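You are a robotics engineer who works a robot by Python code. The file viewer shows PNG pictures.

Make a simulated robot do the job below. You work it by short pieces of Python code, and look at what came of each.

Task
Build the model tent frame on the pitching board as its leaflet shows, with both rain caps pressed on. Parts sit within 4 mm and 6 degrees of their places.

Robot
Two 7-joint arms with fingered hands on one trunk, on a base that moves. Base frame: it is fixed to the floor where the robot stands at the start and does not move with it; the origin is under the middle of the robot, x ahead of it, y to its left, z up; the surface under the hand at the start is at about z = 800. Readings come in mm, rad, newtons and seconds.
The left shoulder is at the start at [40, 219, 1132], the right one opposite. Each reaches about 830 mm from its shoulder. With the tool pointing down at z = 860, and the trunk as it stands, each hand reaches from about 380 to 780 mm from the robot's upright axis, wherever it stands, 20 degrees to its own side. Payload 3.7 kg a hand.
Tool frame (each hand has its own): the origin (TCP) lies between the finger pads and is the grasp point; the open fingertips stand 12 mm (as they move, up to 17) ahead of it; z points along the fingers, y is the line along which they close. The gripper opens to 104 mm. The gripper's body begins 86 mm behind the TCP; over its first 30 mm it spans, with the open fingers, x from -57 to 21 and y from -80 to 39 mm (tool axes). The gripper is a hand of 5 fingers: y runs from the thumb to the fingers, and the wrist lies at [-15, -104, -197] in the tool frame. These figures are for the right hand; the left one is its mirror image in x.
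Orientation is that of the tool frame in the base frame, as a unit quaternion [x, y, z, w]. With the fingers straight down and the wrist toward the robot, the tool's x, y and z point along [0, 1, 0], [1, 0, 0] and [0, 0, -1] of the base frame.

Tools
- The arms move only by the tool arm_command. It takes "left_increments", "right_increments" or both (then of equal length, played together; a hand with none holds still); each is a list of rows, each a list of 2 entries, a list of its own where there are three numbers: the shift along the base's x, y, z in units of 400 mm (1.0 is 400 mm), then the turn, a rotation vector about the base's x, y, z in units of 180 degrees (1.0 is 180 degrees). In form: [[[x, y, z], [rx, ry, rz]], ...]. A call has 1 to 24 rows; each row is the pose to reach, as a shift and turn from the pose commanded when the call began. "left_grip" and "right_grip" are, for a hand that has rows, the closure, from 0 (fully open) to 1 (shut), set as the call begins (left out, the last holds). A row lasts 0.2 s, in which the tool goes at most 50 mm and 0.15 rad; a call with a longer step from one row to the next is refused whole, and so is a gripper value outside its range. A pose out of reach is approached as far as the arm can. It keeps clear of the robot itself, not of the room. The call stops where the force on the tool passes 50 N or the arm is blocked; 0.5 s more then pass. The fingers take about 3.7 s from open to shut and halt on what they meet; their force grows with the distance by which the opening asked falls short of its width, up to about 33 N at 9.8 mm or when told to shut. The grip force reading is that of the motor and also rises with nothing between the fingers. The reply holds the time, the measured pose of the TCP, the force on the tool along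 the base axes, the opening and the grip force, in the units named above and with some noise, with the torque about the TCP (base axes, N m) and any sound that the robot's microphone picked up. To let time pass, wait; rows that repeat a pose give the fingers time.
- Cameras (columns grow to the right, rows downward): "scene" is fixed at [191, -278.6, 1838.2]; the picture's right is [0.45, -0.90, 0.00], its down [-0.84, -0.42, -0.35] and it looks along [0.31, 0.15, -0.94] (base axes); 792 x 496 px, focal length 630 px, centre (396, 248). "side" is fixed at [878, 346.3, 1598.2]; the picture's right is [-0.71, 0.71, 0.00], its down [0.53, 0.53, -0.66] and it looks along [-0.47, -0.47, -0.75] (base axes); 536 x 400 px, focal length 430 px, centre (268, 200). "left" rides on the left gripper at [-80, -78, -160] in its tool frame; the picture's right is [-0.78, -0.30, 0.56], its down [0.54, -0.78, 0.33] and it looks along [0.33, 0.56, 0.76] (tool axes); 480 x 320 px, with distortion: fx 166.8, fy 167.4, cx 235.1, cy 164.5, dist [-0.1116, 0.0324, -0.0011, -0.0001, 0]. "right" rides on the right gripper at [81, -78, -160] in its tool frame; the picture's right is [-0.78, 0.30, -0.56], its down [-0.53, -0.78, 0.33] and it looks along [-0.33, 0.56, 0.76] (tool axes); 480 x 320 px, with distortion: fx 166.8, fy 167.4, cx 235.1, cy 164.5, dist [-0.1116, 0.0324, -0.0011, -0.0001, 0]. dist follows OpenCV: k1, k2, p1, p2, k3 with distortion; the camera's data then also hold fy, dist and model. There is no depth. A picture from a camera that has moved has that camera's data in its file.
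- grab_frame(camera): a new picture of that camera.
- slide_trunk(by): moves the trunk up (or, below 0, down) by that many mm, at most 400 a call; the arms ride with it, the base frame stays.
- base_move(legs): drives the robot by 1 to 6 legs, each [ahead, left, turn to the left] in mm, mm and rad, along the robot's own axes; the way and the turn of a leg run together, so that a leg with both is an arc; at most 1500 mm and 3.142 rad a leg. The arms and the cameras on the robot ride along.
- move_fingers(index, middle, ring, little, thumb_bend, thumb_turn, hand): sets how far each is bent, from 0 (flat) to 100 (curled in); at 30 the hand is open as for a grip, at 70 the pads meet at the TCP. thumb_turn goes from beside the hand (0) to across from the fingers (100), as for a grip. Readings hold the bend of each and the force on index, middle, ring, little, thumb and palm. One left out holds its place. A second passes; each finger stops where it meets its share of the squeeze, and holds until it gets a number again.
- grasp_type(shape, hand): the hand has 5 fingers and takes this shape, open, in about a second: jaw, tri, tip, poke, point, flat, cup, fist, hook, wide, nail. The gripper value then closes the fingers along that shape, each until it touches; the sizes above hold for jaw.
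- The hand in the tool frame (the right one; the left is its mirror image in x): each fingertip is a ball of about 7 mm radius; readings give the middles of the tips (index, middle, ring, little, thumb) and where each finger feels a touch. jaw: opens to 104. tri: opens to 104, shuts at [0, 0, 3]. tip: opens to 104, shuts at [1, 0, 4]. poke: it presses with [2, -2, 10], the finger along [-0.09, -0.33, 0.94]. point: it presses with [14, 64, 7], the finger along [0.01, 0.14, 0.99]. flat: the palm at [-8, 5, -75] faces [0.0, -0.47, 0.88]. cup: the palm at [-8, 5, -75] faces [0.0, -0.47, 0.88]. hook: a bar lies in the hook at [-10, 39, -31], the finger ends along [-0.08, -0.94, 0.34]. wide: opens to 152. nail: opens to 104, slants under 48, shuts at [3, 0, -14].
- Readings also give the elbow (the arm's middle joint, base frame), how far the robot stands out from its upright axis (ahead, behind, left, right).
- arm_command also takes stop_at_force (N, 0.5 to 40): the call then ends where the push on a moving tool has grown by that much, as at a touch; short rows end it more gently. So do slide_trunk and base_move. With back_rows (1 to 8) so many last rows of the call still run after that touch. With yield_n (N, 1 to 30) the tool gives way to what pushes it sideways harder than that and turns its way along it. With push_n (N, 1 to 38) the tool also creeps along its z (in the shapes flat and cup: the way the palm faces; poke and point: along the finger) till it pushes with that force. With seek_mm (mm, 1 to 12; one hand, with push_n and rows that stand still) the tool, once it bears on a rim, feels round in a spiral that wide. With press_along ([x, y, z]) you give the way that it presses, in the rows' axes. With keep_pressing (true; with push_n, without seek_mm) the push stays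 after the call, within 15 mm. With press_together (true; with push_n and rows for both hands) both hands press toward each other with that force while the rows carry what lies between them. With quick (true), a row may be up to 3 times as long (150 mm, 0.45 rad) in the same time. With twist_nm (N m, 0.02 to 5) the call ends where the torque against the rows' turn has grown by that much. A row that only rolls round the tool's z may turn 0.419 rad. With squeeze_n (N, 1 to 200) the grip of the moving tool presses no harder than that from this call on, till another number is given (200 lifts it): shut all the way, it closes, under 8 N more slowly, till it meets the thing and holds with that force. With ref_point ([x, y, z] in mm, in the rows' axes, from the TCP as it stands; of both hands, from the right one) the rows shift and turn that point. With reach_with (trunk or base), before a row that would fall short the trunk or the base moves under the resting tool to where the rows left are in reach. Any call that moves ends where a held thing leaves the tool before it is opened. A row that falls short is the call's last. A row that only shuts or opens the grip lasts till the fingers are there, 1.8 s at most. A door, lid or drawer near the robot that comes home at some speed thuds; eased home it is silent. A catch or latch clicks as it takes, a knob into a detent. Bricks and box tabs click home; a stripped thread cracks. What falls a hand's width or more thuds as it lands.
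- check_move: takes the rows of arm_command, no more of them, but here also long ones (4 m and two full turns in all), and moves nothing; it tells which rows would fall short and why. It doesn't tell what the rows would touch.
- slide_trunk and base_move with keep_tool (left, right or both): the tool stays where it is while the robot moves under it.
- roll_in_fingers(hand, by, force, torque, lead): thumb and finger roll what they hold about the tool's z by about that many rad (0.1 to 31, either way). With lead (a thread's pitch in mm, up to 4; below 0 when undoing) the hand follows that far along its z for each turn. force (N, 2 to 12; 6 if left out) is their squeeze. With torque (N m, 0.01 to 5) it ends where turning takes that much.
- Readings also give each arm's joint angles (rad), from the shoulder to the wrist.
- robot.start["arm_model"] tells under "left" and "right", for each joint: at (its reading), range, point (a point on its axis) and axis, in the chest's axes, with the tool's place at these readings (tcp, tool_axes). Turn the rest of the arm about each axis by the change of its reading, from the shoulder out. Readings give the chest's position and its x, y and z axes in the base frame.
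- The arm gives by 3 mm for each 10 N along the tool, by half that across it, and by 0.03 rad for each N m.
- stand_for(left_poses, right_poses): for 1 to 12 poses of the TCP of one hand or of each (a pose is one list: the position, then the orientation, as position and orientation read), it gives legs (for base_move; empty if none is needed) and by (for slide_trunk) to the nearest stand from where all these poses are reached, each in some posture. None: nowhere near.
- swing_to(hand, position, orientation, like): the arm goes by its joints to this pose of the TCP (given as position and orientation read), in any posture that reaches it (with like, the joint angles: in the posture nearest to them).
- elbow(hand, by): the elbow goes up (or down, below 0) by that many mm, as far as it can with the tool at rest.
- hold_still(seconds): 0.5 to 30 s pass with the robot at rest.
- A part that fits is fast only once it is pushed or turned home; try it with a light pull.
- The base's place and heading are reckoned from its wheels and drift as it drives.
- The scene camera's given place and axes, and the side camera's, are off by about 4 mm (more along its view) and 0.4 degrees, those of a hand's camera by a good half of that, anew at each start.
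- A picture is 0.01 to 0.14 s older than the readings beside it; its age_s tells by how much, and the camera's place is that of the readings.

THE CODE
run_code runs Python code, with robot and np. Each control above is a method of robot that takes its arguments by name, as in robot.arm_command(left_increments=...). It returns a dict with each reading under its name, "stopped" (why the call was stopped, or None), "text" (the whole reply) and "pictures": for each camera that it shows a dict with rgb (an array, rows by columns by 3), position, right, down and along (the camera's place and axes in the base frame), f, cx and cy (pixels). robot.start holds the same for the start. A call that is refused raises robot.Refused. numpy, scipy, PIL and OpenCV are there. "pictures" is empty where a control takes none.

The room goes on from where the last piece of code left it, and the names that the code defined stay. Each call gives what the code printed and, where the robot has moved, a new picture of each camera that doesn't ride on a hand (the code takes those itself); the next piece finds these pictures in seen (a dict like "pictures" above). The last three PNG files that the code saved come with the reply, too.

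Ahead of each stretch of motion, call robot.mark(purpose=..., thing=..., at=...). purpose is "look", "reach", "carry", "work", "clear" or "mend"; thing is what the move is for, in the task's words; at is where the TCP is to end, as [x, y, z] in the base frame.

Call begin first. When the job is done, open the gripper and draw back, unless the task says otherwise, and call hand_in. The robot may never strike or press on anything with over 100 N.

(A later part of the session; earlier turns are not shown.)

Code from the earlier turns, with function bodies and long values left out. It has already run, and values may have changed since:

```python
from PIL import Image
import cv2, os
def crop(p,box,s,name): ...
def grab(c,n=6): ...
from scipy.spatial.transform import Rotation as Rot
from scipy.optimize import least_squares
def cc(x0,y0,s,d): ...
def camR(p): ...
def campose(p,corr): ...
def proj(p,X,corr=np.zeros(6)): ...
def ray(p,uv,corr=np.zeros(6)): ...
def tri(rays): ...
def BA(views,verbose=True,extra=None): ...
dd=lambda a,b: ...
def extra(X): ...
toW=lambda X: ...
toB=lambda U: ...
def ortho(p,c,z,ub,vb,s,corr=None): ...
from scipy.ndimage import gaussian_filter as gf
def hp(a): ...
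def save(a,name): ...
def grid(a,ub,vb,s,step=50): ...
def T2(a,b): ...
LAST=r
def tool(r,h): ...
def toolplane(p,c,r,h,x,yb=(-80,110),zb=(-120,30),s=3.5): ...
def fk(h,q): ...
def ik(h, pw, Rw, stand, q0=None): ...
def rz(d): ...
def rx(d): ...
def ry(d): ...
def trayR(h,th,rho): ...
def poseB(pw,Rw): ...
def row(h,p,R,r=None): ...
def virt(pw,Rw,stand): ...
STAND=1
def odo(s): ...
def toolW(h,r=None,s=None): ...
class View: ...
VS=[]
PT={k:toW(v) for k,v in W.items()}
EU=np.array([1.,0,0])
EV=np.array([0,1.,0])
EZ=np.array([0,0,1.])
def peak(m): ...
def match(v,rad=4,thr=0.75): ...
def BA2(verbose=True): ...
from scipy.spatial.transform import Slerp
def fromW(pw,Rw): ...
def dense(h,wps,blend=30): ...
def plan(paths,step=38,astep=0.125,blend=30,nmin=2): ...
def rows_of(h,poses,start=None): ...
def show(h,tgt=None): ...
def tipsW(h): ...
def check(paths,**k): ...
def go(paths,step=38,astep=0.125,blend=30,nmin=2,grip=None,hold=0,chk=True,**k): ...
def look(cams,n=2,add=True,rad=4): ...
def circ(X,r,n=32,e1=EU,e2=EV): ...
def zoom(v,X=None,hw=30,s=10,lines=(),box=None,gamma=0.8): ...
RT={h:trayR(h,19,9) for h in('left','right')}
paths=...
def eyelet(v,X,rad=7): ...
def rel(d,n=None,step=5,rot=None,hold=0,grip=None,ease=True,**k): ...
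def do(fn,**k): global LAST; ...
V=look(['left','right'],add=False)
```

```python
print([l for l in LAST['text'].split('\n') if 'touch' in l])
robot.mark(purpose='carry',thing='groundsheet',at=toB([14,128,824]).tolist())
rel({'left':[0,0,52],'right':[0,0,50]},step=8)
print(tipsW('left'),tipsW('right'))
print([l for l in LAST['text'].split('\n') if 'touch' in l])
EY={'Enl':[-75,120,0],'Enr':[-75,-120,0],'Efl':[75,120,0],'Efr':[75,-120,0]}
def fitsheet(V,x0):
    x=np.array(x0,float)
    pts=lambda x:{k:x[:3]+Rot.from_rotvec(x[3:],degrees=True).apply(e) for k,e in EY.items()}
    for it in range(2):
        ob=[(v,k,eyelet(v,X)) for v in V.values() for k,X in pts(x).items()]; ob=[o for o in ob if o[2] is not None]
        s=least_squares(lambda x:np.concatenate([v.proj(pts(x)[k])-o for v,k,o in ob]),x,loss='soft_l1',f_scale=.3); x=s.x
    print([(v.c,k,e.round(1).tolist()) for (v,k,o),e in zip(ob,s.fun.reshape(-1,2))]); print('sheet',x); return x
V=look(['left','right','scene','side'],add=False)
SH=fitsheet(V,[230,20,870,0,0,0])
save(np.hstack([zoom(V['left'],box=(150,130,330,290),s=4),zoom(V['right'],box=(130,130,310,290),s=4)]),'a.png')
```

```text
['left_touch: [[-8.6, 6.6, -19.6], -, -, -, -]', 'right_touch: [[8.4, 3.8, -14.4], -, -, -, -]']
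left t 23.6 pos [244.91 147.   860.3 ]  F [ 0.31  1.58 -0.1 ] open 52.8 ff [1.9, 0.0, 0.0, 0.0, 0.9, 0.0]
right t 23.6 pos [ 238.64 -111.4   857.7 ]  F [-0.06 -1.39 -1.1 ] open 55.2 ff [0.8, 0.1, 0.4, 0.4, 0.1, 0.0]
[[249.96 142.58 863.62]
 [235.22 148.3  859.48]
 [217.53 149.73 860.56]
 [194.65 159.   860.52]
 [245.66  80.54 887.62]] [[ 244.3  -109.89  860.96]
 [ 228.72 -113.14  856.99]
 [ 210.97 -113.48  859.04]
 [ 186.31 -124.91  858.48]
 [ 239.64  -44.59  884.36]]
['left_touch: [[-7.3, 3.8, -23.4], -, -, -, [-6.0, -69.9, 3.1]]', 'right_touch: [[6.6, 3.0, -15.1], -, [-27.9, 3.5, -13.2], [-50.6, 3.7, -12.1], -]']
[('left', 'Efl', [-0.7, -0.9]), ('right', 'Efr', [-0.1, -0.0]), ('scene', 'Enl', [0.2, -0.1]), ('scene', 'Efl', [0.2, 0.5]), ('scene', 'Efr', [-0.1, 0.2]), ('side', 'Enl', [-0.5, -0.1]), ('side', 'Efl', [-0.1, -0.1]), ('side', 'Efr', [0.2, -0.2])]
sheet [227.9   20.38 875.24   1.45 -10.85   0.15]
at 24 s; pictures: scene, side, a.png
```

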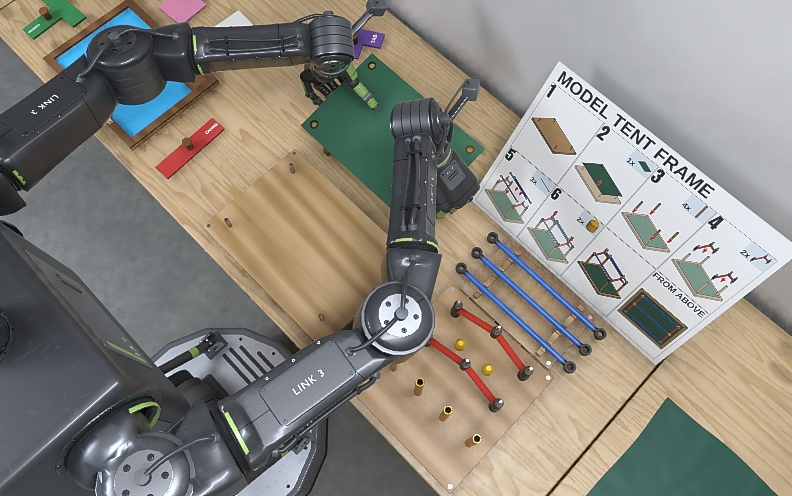

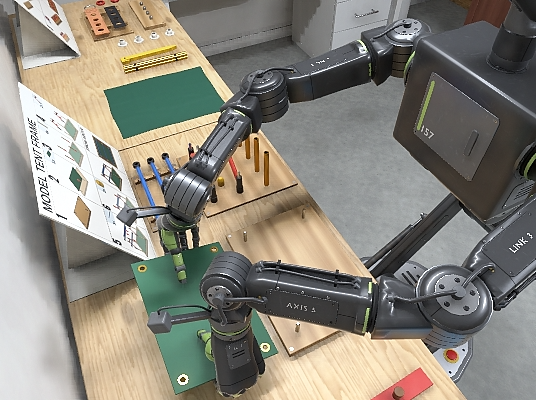

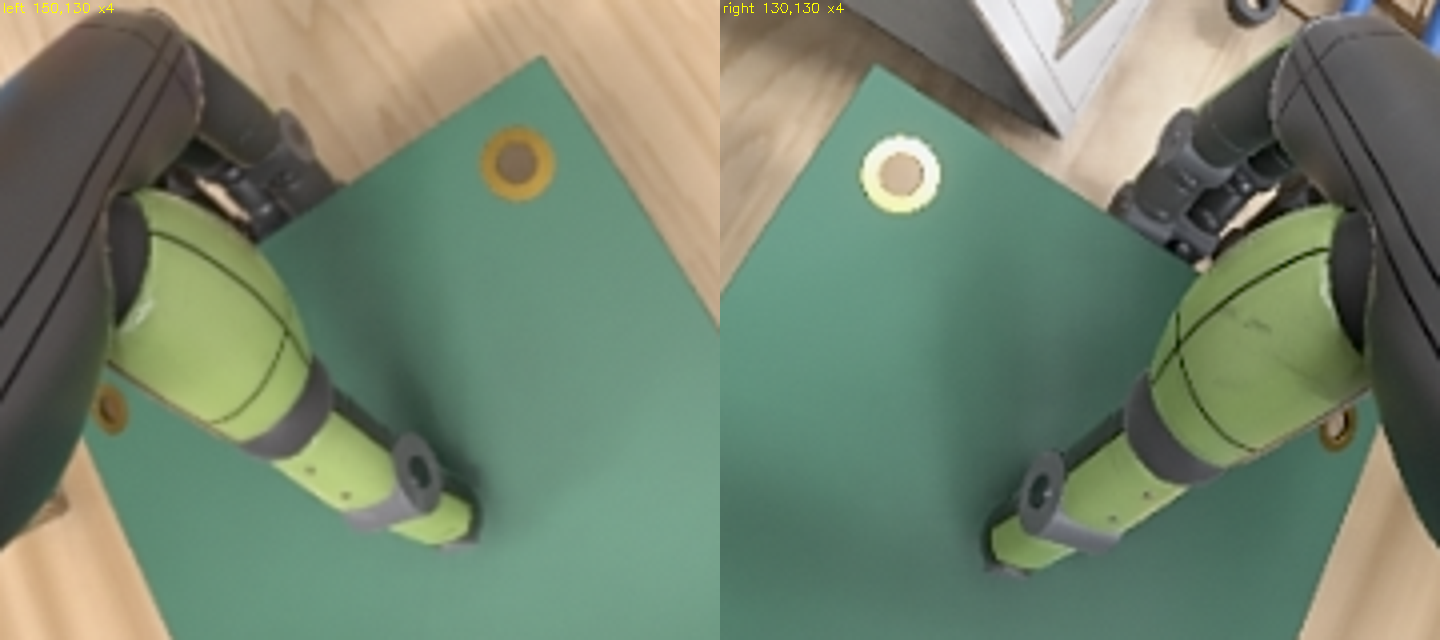

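```python
def touches(): print([l for l in LAST['text'].split('\n') if 'touch' in l])
for h in('left','right'): do('move_fingers',index=71,hand=h)
show('left');show('right');touches()
print(tipsW('left'),tipsW('right'))
V=look(['left','right','scene','side'],add=False)
SH=fitsheet(V,[229,20,869,0,-4,0])
save(np.hstack([zoom(V['left'],box=(150,130,330,290),s=4),zoom(V['right'],box=(130,130,310,290),s=4)]),'a.png')
```

```text
left t 26.2 pos [244.75 146.53 860.  ]  F [ 0.24  0.69 -0.55] open 70.0 ff [0.0, 0.1, 0.4, 0.1, 0.0, 0.1]
right t 26.2 pos [ 238.61 -110.99  857.8 ]  F [ 0.05 -0.58 -0.28] open 62.3 ff [0.5, 0.1, 0.1, 0.0, 0.1, 0.0]
['left_touch: [-, -, [26.6, 7.4, -14.9], -, -]', 'right_touch: [[6.5, 6.4, -10.0], -, -, -, -]']
[[251.02 155.08 851.59]
 [235.06 147.81 859.19]
 [217.37 149.19 860.28]
 [193.74 158.38 861.03]
 [253.44  79.5  889.35]] [[ 244.78 -114.97  854.53]
 [ 228.69 -112.72  857.11]
 [ 210.46 -113.19  857.77]
 [ 187.17 -122.79  859.41]
 [ 239.79  -44.12  884.31]]
[('left', 'Enl', [0.1, -0.1]), ('left', 'Efl', [-0.4, -0.5]), ('right', 'Enr', [-0.3, 0.0]), ('right', 'Efr', [0.2, -1.3]), ('scene', 'Enl', [-0.0, -0.5]), ('scene', 'Efl', [0.1, 0.2]), ('scene', 'Efr', [0.0, 0.0]), ('side', 'Enr', [-0.2, -1.4]), ('side', 'Efl', [0.3, -0.2]), ('side', 'Efr', [0.2, 0.0])]
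sheet [230.1   18.   871.78   0.46  -1.75  -0.6 ]
at 27 s; pictures: scene, side, a.png
```

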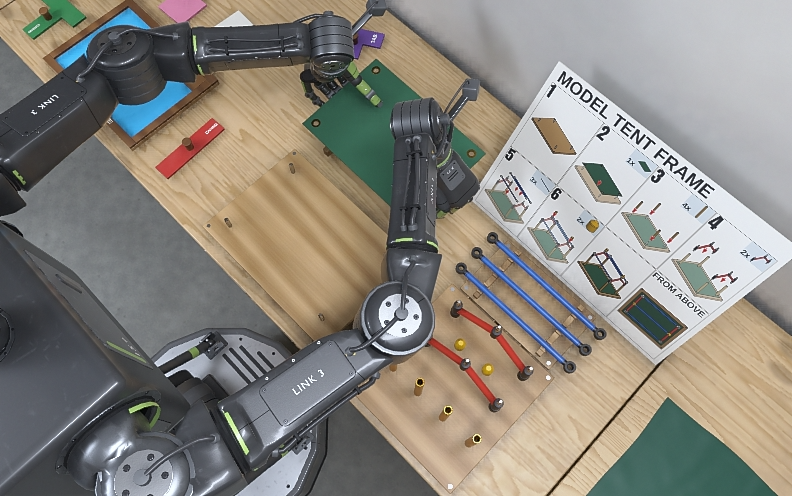

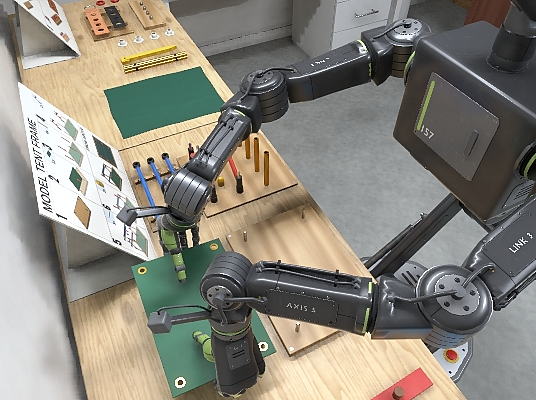

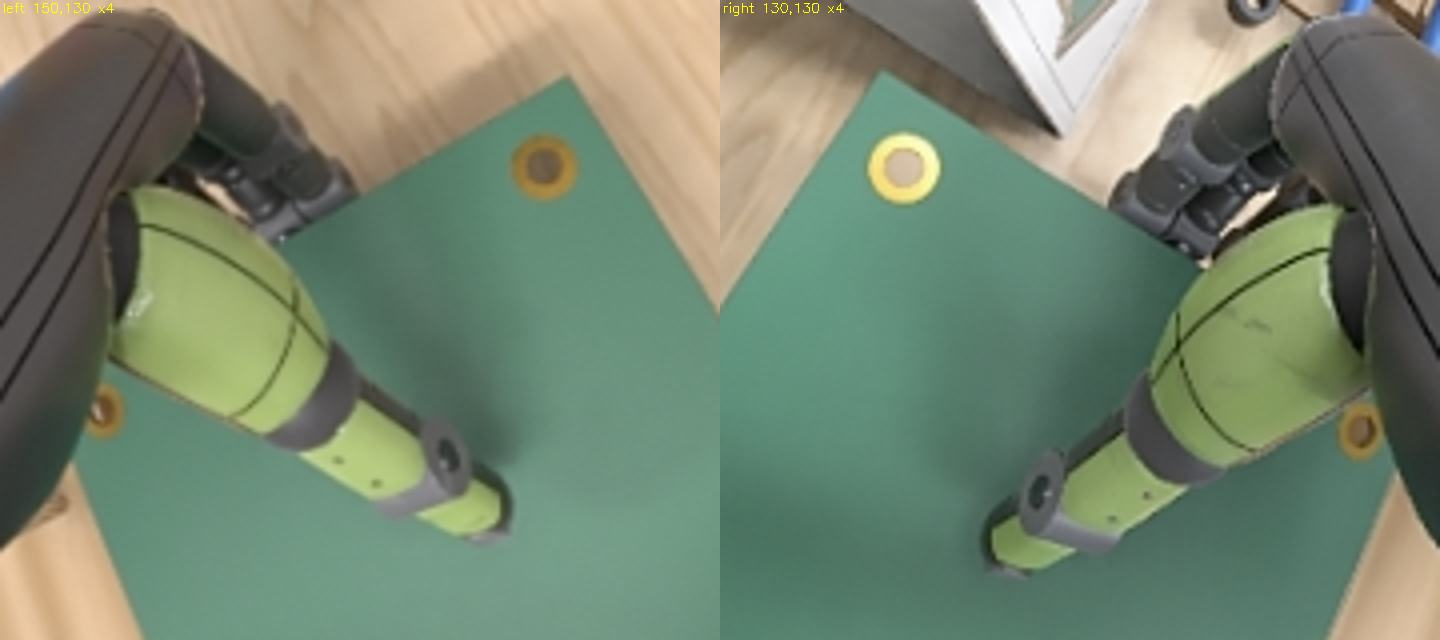

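```python
def sheet_delta(SH,tgt):
    Rm=Rot.from_rotvec(SH[3:],degrees=True).inv(); d={}
    for h in('left','right'):
        p,_=toolW(h); d[h]=Rm.apply(p-SH[:3])+tgt-p
    return d,{h:-SH[3:] for h in d}
d,ro=sheet_delta(SH,np.array([0,0,862.])); print(d,ro)
assert check({h:[(toolW(h)[0]+d[h],Rot.from_rotvec(ro[h],degrees=True).as_matrix()@toolW(h)[1]),(toolW(h)[0]+d[h]-25*EZ,Rot.from_rotvec(ro[h],degrees=True).as_matrix()@toolW(h)[1])] for h in d})
rel(d,n=19,rot=ro)
touches(); print(tipsW('left'),tipsW('right')); print(LAST['left_joint angles'],LAST['right_joint angles'])
V=look(['left','right','scene','side'],add=False)
SH=fitsheet(V,[0,0,862,0,0,0])
pegs=[circ(PT[k],3.5) for k in('Pnl','Pnr','Pfl','Pfr')]
save(zoom(V['left'],box=(0,0,480,320),s=3,lines=pegs),'a.png'); save(zoom(V['right'],box=(0,0,480,320),s=3,lines=pegs),'b.png')
```

```text
{'left': array([-231.82,  -17.96,  -11.23]), 'right': array([-229.17,  -18.02,   -9.03])} {'left': array([-0.46,  1.75,  0.6 ]), 'right': array([-0.46,  1.75,  0.6 ])}
STOPPED: stopped in row 2 (right hand): the held thing left the tool; the commanded pose is now the measured one
>> stopped in row 2 (right hand): the held thing left the tool; the commanded pose is now the measured one
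left t 27.6 pos [228.41 143.05 859.2 ]  F [-0.06  0.82  0.  ] open 68.1 ff [0.2, 0.1, 0.2, 0.1, 0.1, 0.0]
right t 27.6 pos [ 219.07 -109.95  858.1 ]  F [-0.35  0.09 -0.4 ] open 63.8 ff [0.4, 0.0, 0.0, 0.0, 0.0, 0.0]
['right_touch: [[7.7, 7.3, -10.1], -, -, -, -]']
[[232.77 150.36 852.75]
 [218.72 144.33 858.37]
 [201.02 145.71 859.43]
 [177.39 154.89 860.14]
 [237.07  76.02 888.54]] [[ 225.2  -114.18  853.39]
 [ 209.15 -111.69  857.35]
 [ 190.91 -112.18  857.89]
 [ 168.3  -119.93  860.24]
 [ 220.01  -43.05  884.55]]
[1.421, 0.278, -1.482, 1.051, 1.086, -1.648, 2.358] [1.403, 0.274, -1.463, 1.093, 1.063, -1.674, 2.4]
Traceback (most recent call last):
  File "code18", line 12, in <module>
    SH=fitsheet(V,[0,0,862,0,0,0])
  File "code16", line 13, in fitsheet
    s=least_squares(lambda x:np.concatenate([v.proj(pts(x)[k])-o for v,k,o in ob]),x,loss='soft_l1',f_scale=.3); x=s.x
  File "code16", line 13, in <lambda>
    s=least_squares(lambda x:np.concatenate([v.proj(pts(x)[k])-o for v,k,o in ob]),x,loss='soft_l1',f_scale=.3); x=s.x
                             ~~~~~~~~~~~~~~^^^^^^^^^^^^^^^^^^^^^^^^^^^^^^^^^^^^^^^
ValueError: need at least one array to concatenate
at 28 s; pictures: scene, side
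```

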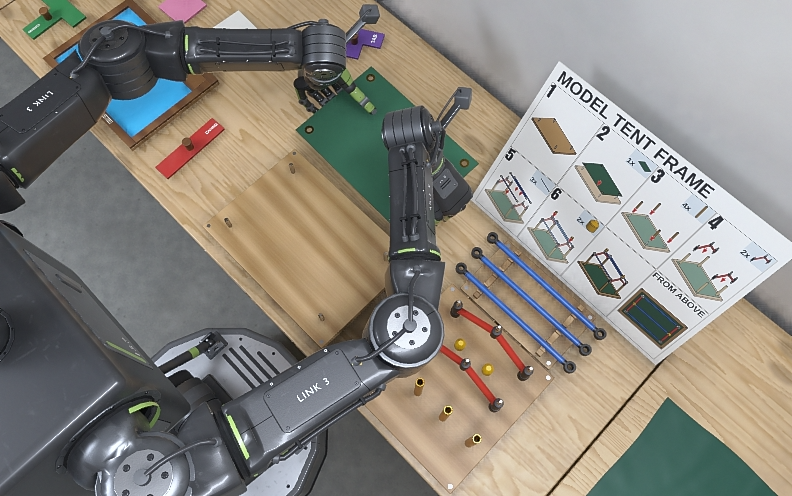

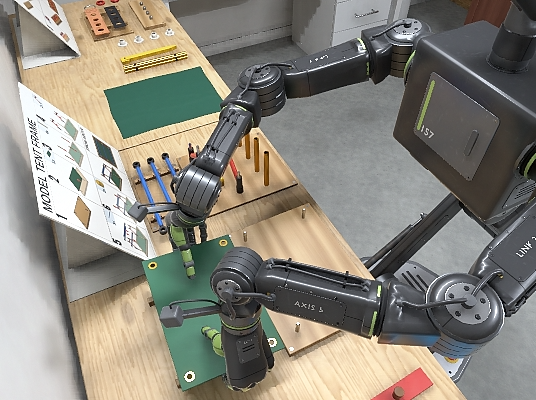

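```python
SH=fitsheet(V,[212,17,872,0,-2,-1])
save(np.hstack([zoom(V['left'],box=(150,130,330,290),s=4),zoom(V['right'],box=(130,130,310,290),s=4)]),'a.png')
```

```text
[('left', 'Efl', [1.2, 1.4]), ('right', 'Enr', [-0.8, 0.2]), ('right', 'Efr', [-0.4, -0.8]), ('scene', 'Enl', [-0.2, -0.1]), ('scene', 'Efl', [-0.2, 0.0]), ('scene', 'Efr', [-0.4, -0.1]), ('side', 'Enr', [0.3, -0.8]), ('side', 'Efl', [0.6, -0.0]), ('side', 'Efr', [0.5, -0.0])]
sheet [210.45  16.32 869.61   0.09  -2.    -1.66]
at 28 s; pictures: a.png
```

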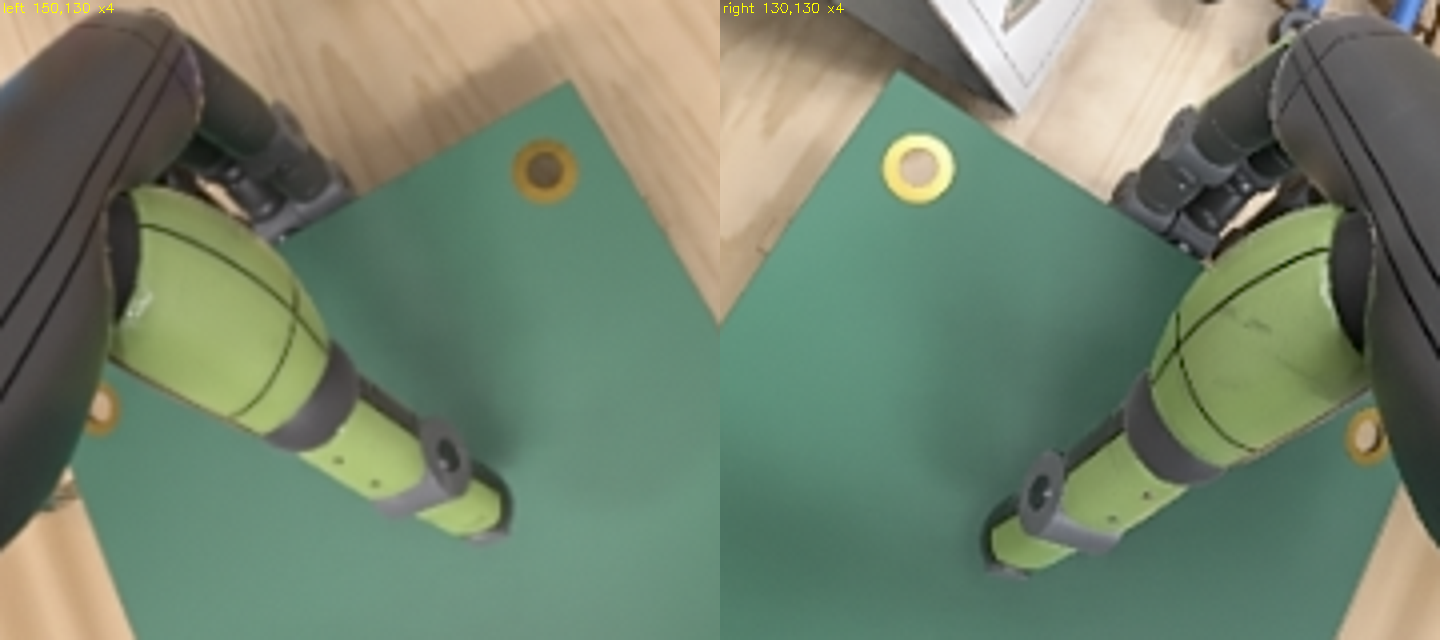

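```python
d,ro=sheet_delta(SH,np.array([0,0,862.])); ro={h:np.array([0,1.8,0.8]) for h in d}; print(d,ro)
p0=(toolW('left')[0]+toolW('right')[0])/2
rel(d,n=21,rot=ro,hold=1)
touches(); print(tipsW('left'),tipsW('right')); print(LAST['left_joint angles'],LAST['right_joint angles'])
V=look(['left','right','scene','side'],add=False)
pegs=[circ(PT[k],3.5) for k in('Pnl','Pnr','Pfl','Pfr')]
save(zoom(V['left'],box=(0,0,480,320),s=3,lines=pegs),'a.png'); save(zoom(V['right'],box=(0,0,480,320),s=3,lines=pegs),'b.png')
SH=fitsheet(V,np.r_[SH[:3]+(toolW('left')[0]+toolW('right')[0])/2-p0,0,0,0])
```

```text
{'left': array([-214.52,  -15.87,   -8.37]), 'right': array([-207.2 ,  -16.04,   -7.76])} {'left': array([0. , 1.8, 0.8]), 'right': array([0. , 1.8, 0.8])}
STOPPED: stopped in row 2 (right hand): the held thing left the tool; the commanded pose is now the measured one
>> stopped in row 2 (right hand): the held thing left the tool; the commanded pose is now the measured one
left t 28.9 pos [211.97 142.71 858.1 ]  F [-0.32 -0.32 -0.2 ] open 67.4 ff [0.0, 0.0, 0.4, 0.0, 0.0, 0.1]
right t 28.9 pos [ 204.43 -110.95  856.1 ]  F [ 0.7  -0.19 -0.2 ] open 61.4 ff [0.3, 0.0, 0.0, 0.2, 0.0, 0.0]
['left_touch: [-, -, [26.0, 3.5, -13.2], -, -]', 'right_touch: [[6.9, 8.7, -17.6], -, -, -, -]']
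[[217.92 149.09 851.38]
 [202.28 144.02 857.27]
 [185.64 144.71 857.47]
 [160.99 154.75 859.04]
 [220.33  75.58 887.31]] [[ 209.65 -115.21  853.24]
 [ 194.51 -112.72  855.37]
 [ 176.28 -113.25  855.94]
 [ 153.69 -121.07  858.32]
 [ 205.89  -44.44  882.53]]
[1.408, 0.318, -1.477, 1.155, 1.082, -1.676, 2.414] [1.391, 0.314, -1.456, 1.189, 1.061, -1.7, 2.447]
[('left', 'Enl', [0.7, 0.3]), ('left', 'Efl', [0.1, -0.4]), ('right', 'Efr', [0.1, 0.0]), ('scene', 'Enl', [-0.1, -0.1]), ('scene', 'Efl', [-0.1, -0.1]), ('scene', 'Efr', [0.1, -0.0]), ('side', 'Enr', [0.0, -0.3]), ('side', 'Efl', [0.4, -0.1]), ('side', 'Efr', [0.3, 0.3])]
sheet [194.22  11.18 870.99  -0.35  -4.09  -1.74]
at 29 s; pictures: scene, side, a.png, b.png
```

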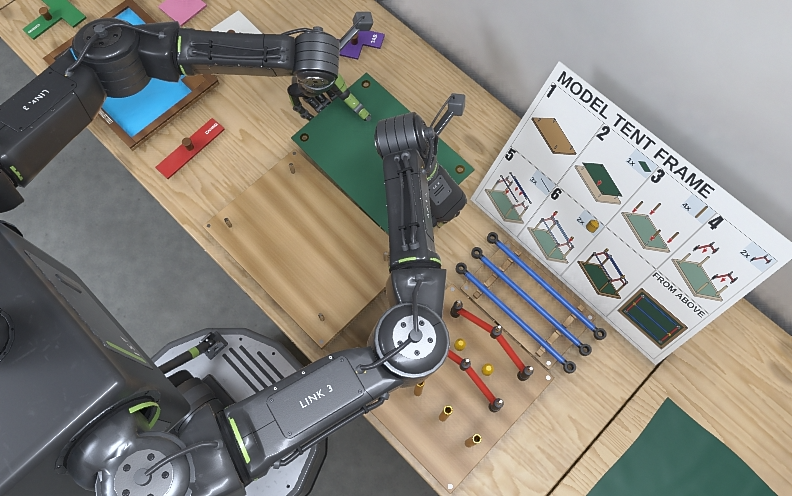

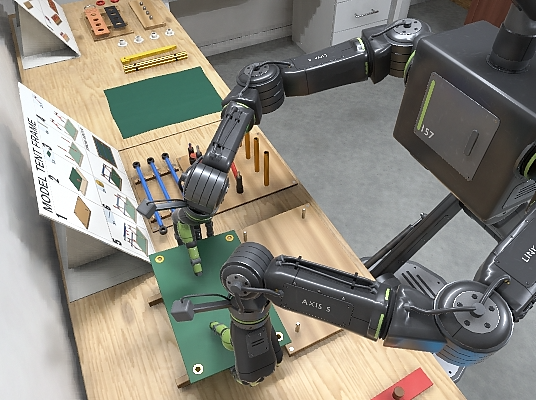

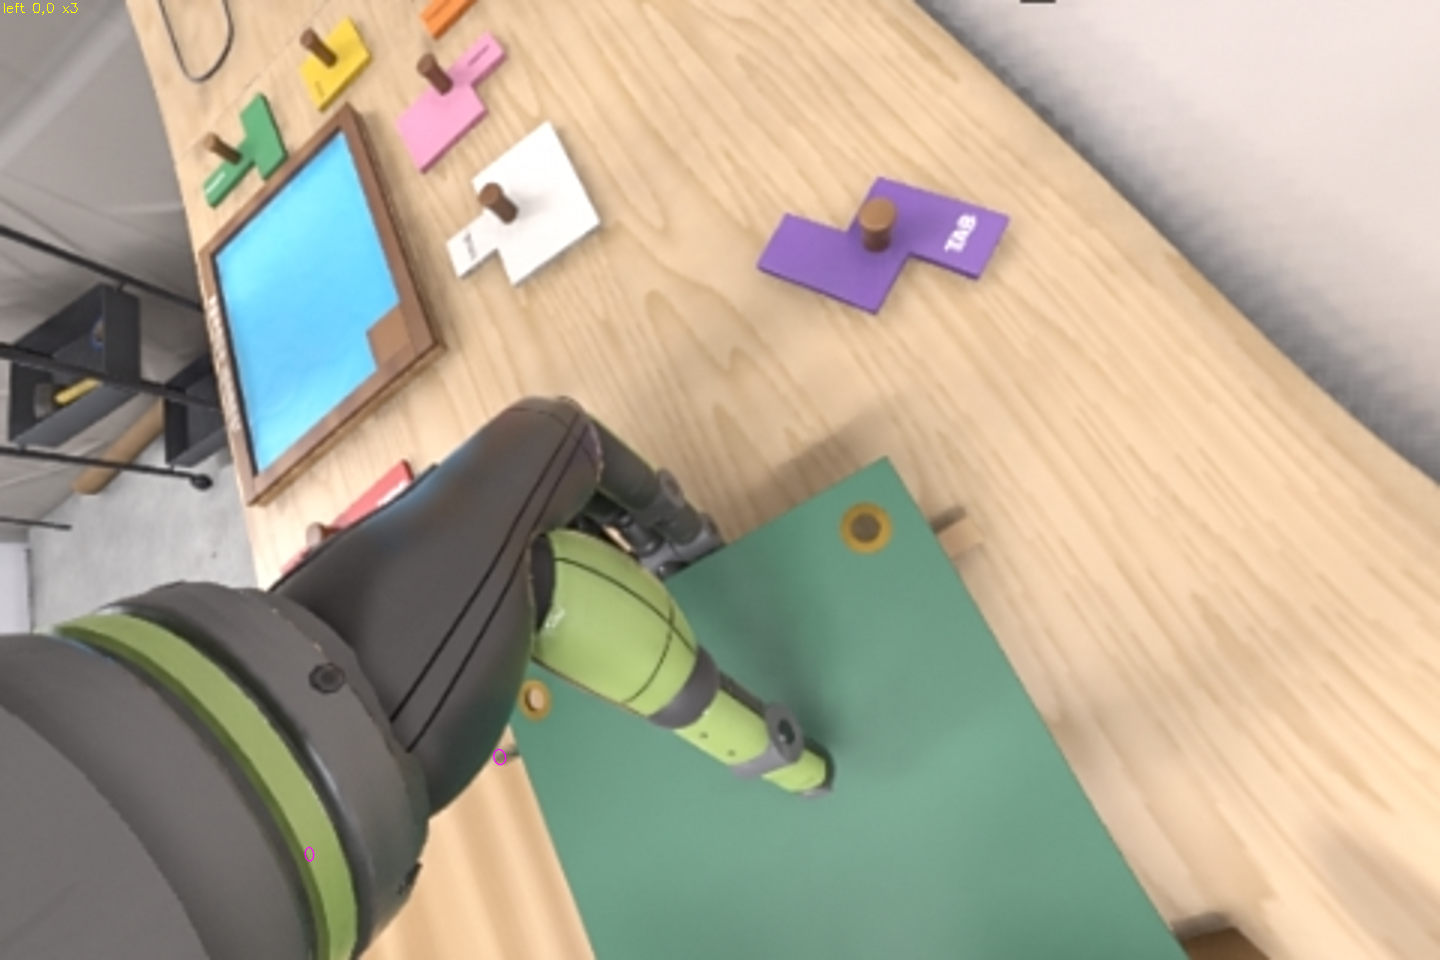

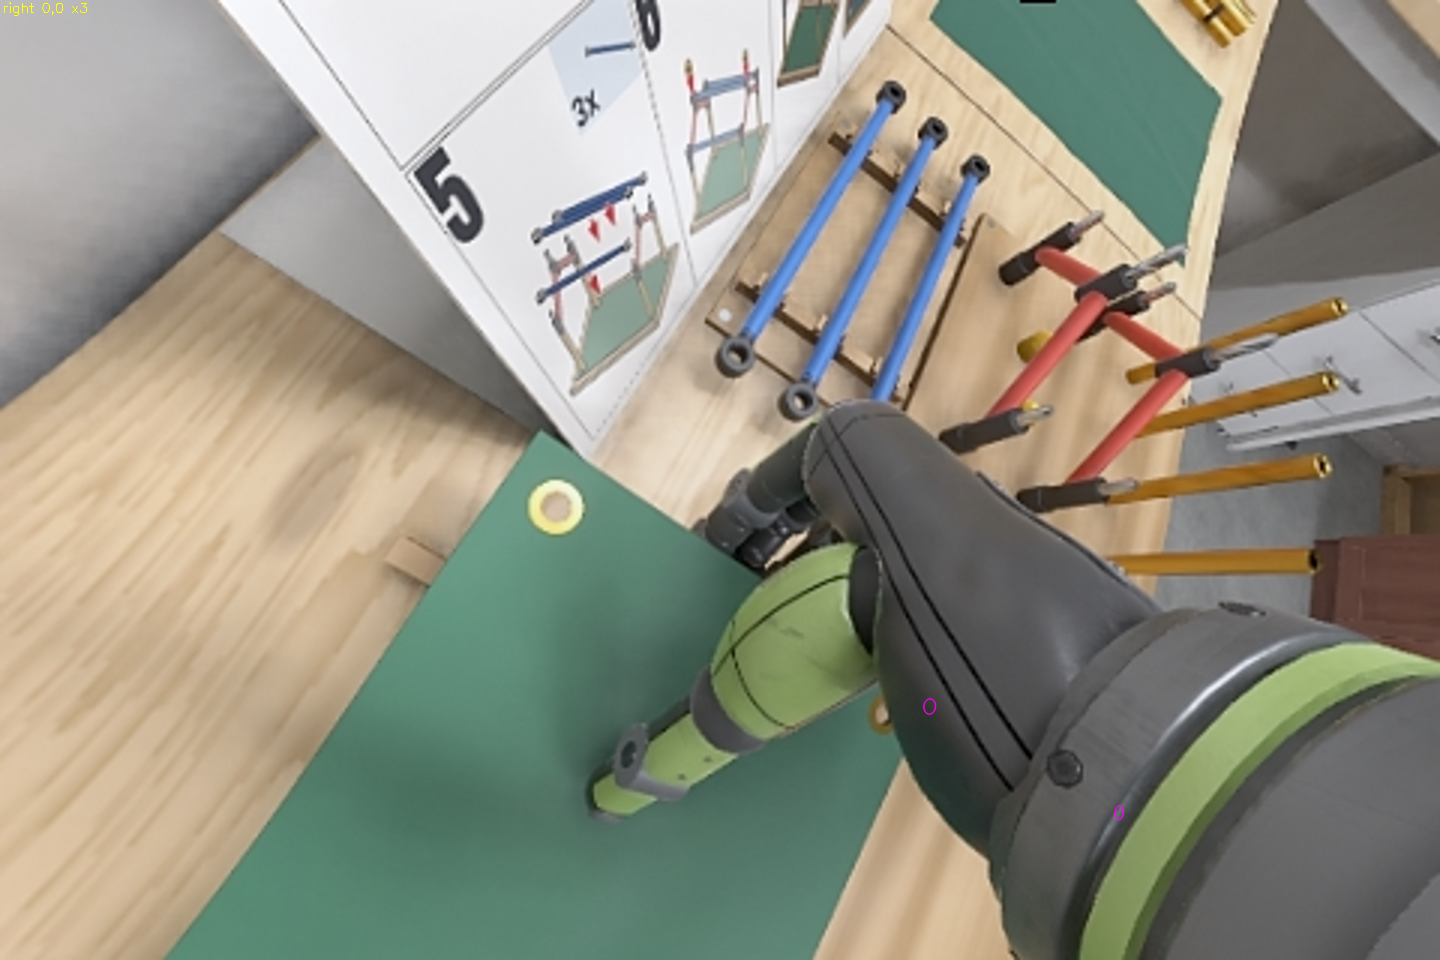

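```python
do('move_fingers',thumb_bend=30,hand='left'); show('left');show('right');touches()
do('move_fingers',thumb_bend=25,hand='right'); show('left');show('right');touches()
print(tipsW('left'),tipsW('right'),LAST['left_bend'],LAST['right_bend'])
V=look(['left','right','scene','side'],add=False)
save(np.hstack([zoom(V['left'],box=(150,130,330,290),s=4),zoom(V['right'],box=(130,130,310,290),s=4)]),'a.png')
SH=fitsheet(V,SH)
```

```text
left t 30.9 pos [212.47 144.67 858.7 ]  F [-0.    1.64 -0.1 ] open 47.6 ff [7.1, 0.0, 0.3, 0.1, 4.8, 0.0]
right t 30.9 pos [ 206.08 -114.3   856.1 ]  F [-0.14 -1.45 -0.77] open 63.4 ff [4.3, 0.0, 0.0, 0.5, 0.1, 0.0]
['left_touch: [[-8.2, 1.8, -8.6], -, -, -, [-2.9, -57.0, 7.1]]', 'right_touch: [[6.1, 9.1, -13.7], -, -, [-49.6, 4.6, -18.3], -]']
left t 32.2 pos [210.89 144.66 857.3 ]  F [ 0.07  1.47 -0.1 ] open 50.7 ff [3.1, 0.0, 0.3, 0.2, 1.2, 0.0]
right t 32.2 pos [ 204.24 -111.65  856.7 ]  F [ 0.08 -1.7  -0.61] open 53.1 ff [3.0, 0.0, 0.0, 0.0, 0.0, 0.1]
['left_touch: [[-7.4, 6.4, -10.9], -, -, -, [-3.8, -59.4, 8.1]]', 'right_touch: [[7.1, 7.4, -12.0], -, -, -, -]']
[[217.72 147.35 852.54]
 [201.2  145.94 856.47]
 [183.24 146.7  855.99]
 [167.51 158.31 857.88]
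 [213.43  86.92 876.64]] [[ 209.69 -115.16  852.85]
 [ 194.31 -113.38  856.01]
 [ 177.63 -113.92  856.47]
 [ 152.38 -124.32  856.45]
 [ 206.49  -50.41  878.11]] [70.0, 73.0, 73.0, 69.0, 29.0, 95.0] [71.0, 73.0, 73.0, 67.0, 33.0, 95.0]
[('left', 'Enl', [0.5, 0.4]), ('left', 'Efl', [-0.3, 0.7]), ('right', 'Enr', [-0.2, 0.8]), ('right', 'Efr', [-0.3, 1.5]), ('scene', 'Enl', [0.3, -0.4]), ('scene', 'Efl', [0.2, -0.0]), ('scene', 'Efr', [-0.1, 0.1]), ('side', 'Enr', [-0.1, -0.5]), ('side', 'Efl', [-0.1, -0.3]), ('side', 'Efr', [-0.0, -0.0])]
sheet [192.12  15.02 868.83   0.15  -2.72  -2.37]
at 32 s; pictures: scene, side, a.png
```

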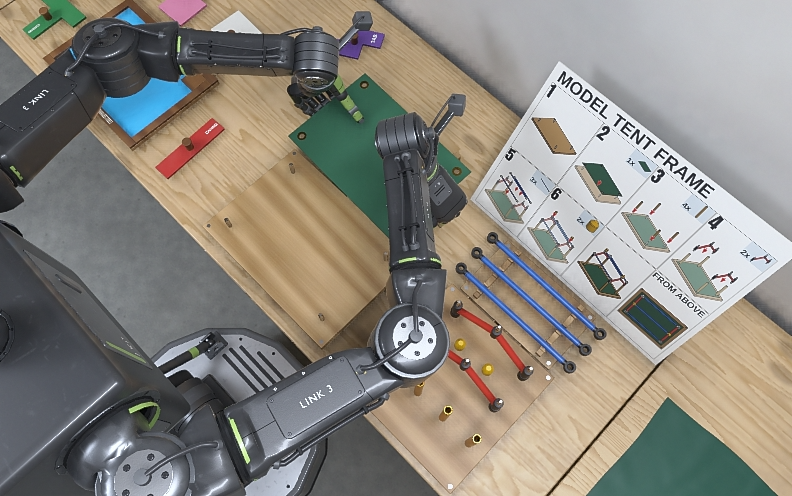

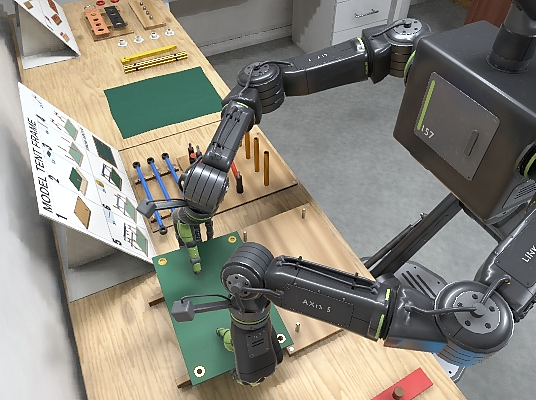

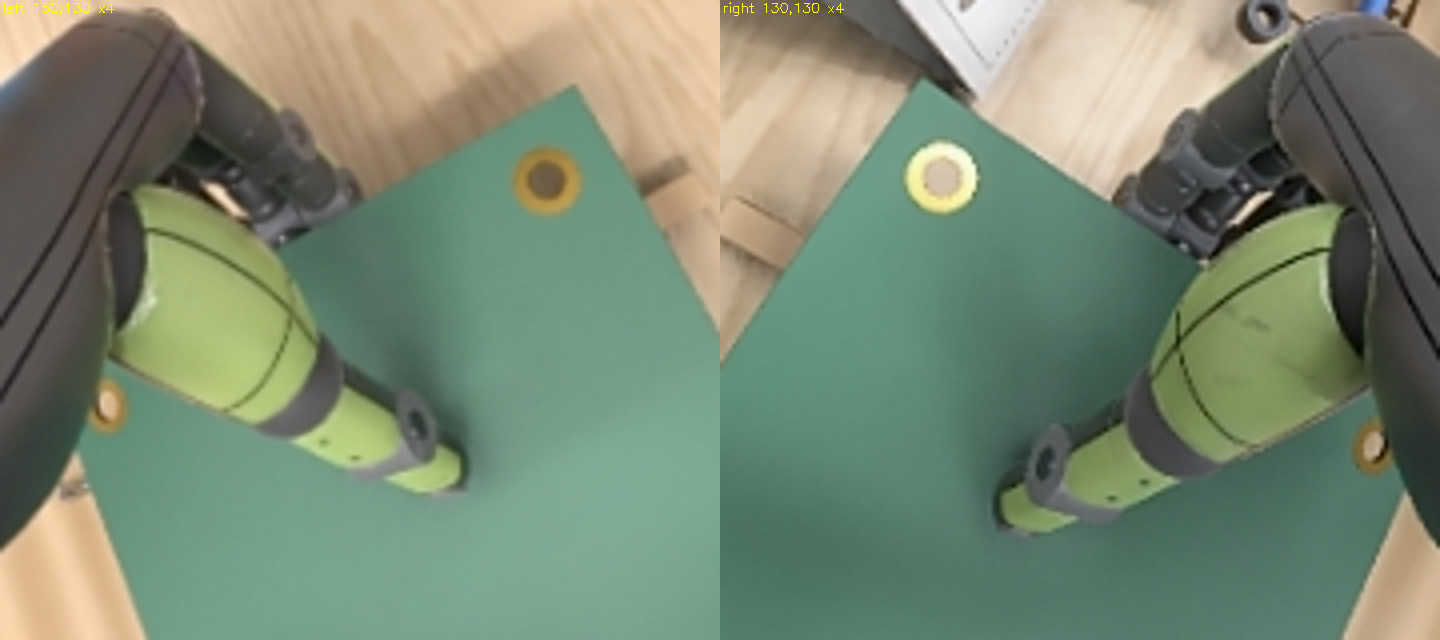

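```python
d,ro=sheet_delta(SH,np.array([0,0,862.])); ro={h:np.array([0,2.3,1.5]) for h in d}; print(d,ro)
p0=(toolW('left')[0]+toolW('right')[0])/2
rel(d,n=20,rot=ro,hold=1)
touches(); print(tipsW('left'),tipsW('right')); print(LAST['left_joint angles'],LAST['right_joint angles'])
V=look(['left','right','scene','side'],add=False)
save(zoom(V['left'],box=(0,0,480,320),s=3,lines=pegs),'a.png'); save(zoom(V['right'],box=(0,0,480,320),s=3,lines=pegs),'b.png')
SH=fitsheet(V,np.r_[SH[:3]+(toolW('left')[0]+toolW('right')[0])/2-p0,0,0,0])
```

```text
{'left': array([-198.07,  -14.4 ,   -7.92]), 'right': array([-187.48,  -14.45,   -7.18])} {'left': array([0. , 2.3, 1.5]), 'right': array([0. , 2.3, 1.5])}
left t 36.9 pos [ 12.55 128.78 850.4 ]  F [-0.35  3.57  0.2 ] open 41.6 ff [5.1, 0.0, 0.0, 0.0, 4.4, 0.0]
right t 36.9 pos [  16.8  -126.41  850.6 ]  F [-0.12 -2.47 -1.9 ] open 56.5 ff [2.4, 0.0, 0.1, 0.2, 0.0, 0.1]
['left_touch: [[-8.5, 3.5, -9.3], -, -, -, [-10.6, -52.7, 7.7]]', 'right_touch: [[8.0, 11.7, -10.8], -, -, -, -]']
[[ 20.94 130.33 846.55]
 [  2.81 129.9  849.94]
 [-14.56 129.42 852.92]
 [-30.98 141.74 852.6 ]
 [ 24.13  77.61 867.84]] [[  24.43 -132.04  846.74]
 [   6.91 -128.39  850.28]
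 [ -10.46 -129.3   850.77]
 [ -34.53 -140.84  852.67]
 [  18.31  -65.18  872.12]]
[1.262, 0.553, -1.44, 2.014, 1.155, -1.944, 3.009] [1.271, 0.623, -1.449, 2.033, 1.14, -1.913, 2.922]
[('left', 'Enl', [-0.1, -0.3]), ('left', 'Efl', [-0.9, 0.2]), ('right', 'Efr', [-0.1, 0.5]), ('scene', 'Enl', [0.4, -0.0]), ('scene', 'Enr', [0.1, -0.0]), ('scene', 'Efl', [0.3, -0.0]), ('scene', 'Efr', [0.1, 0.1]), ('side', 'Enr', [-0.0, -0.1]), ('side', 'Efl', [-0.3, -0.2]), ('side', 'Efr', [-0.0, -0.1])]
sheet [  0.42  -3.8  862.12   0.31   2.5   -0.39]
at 37 s; pictures: scene, side, a.png, b.png
```

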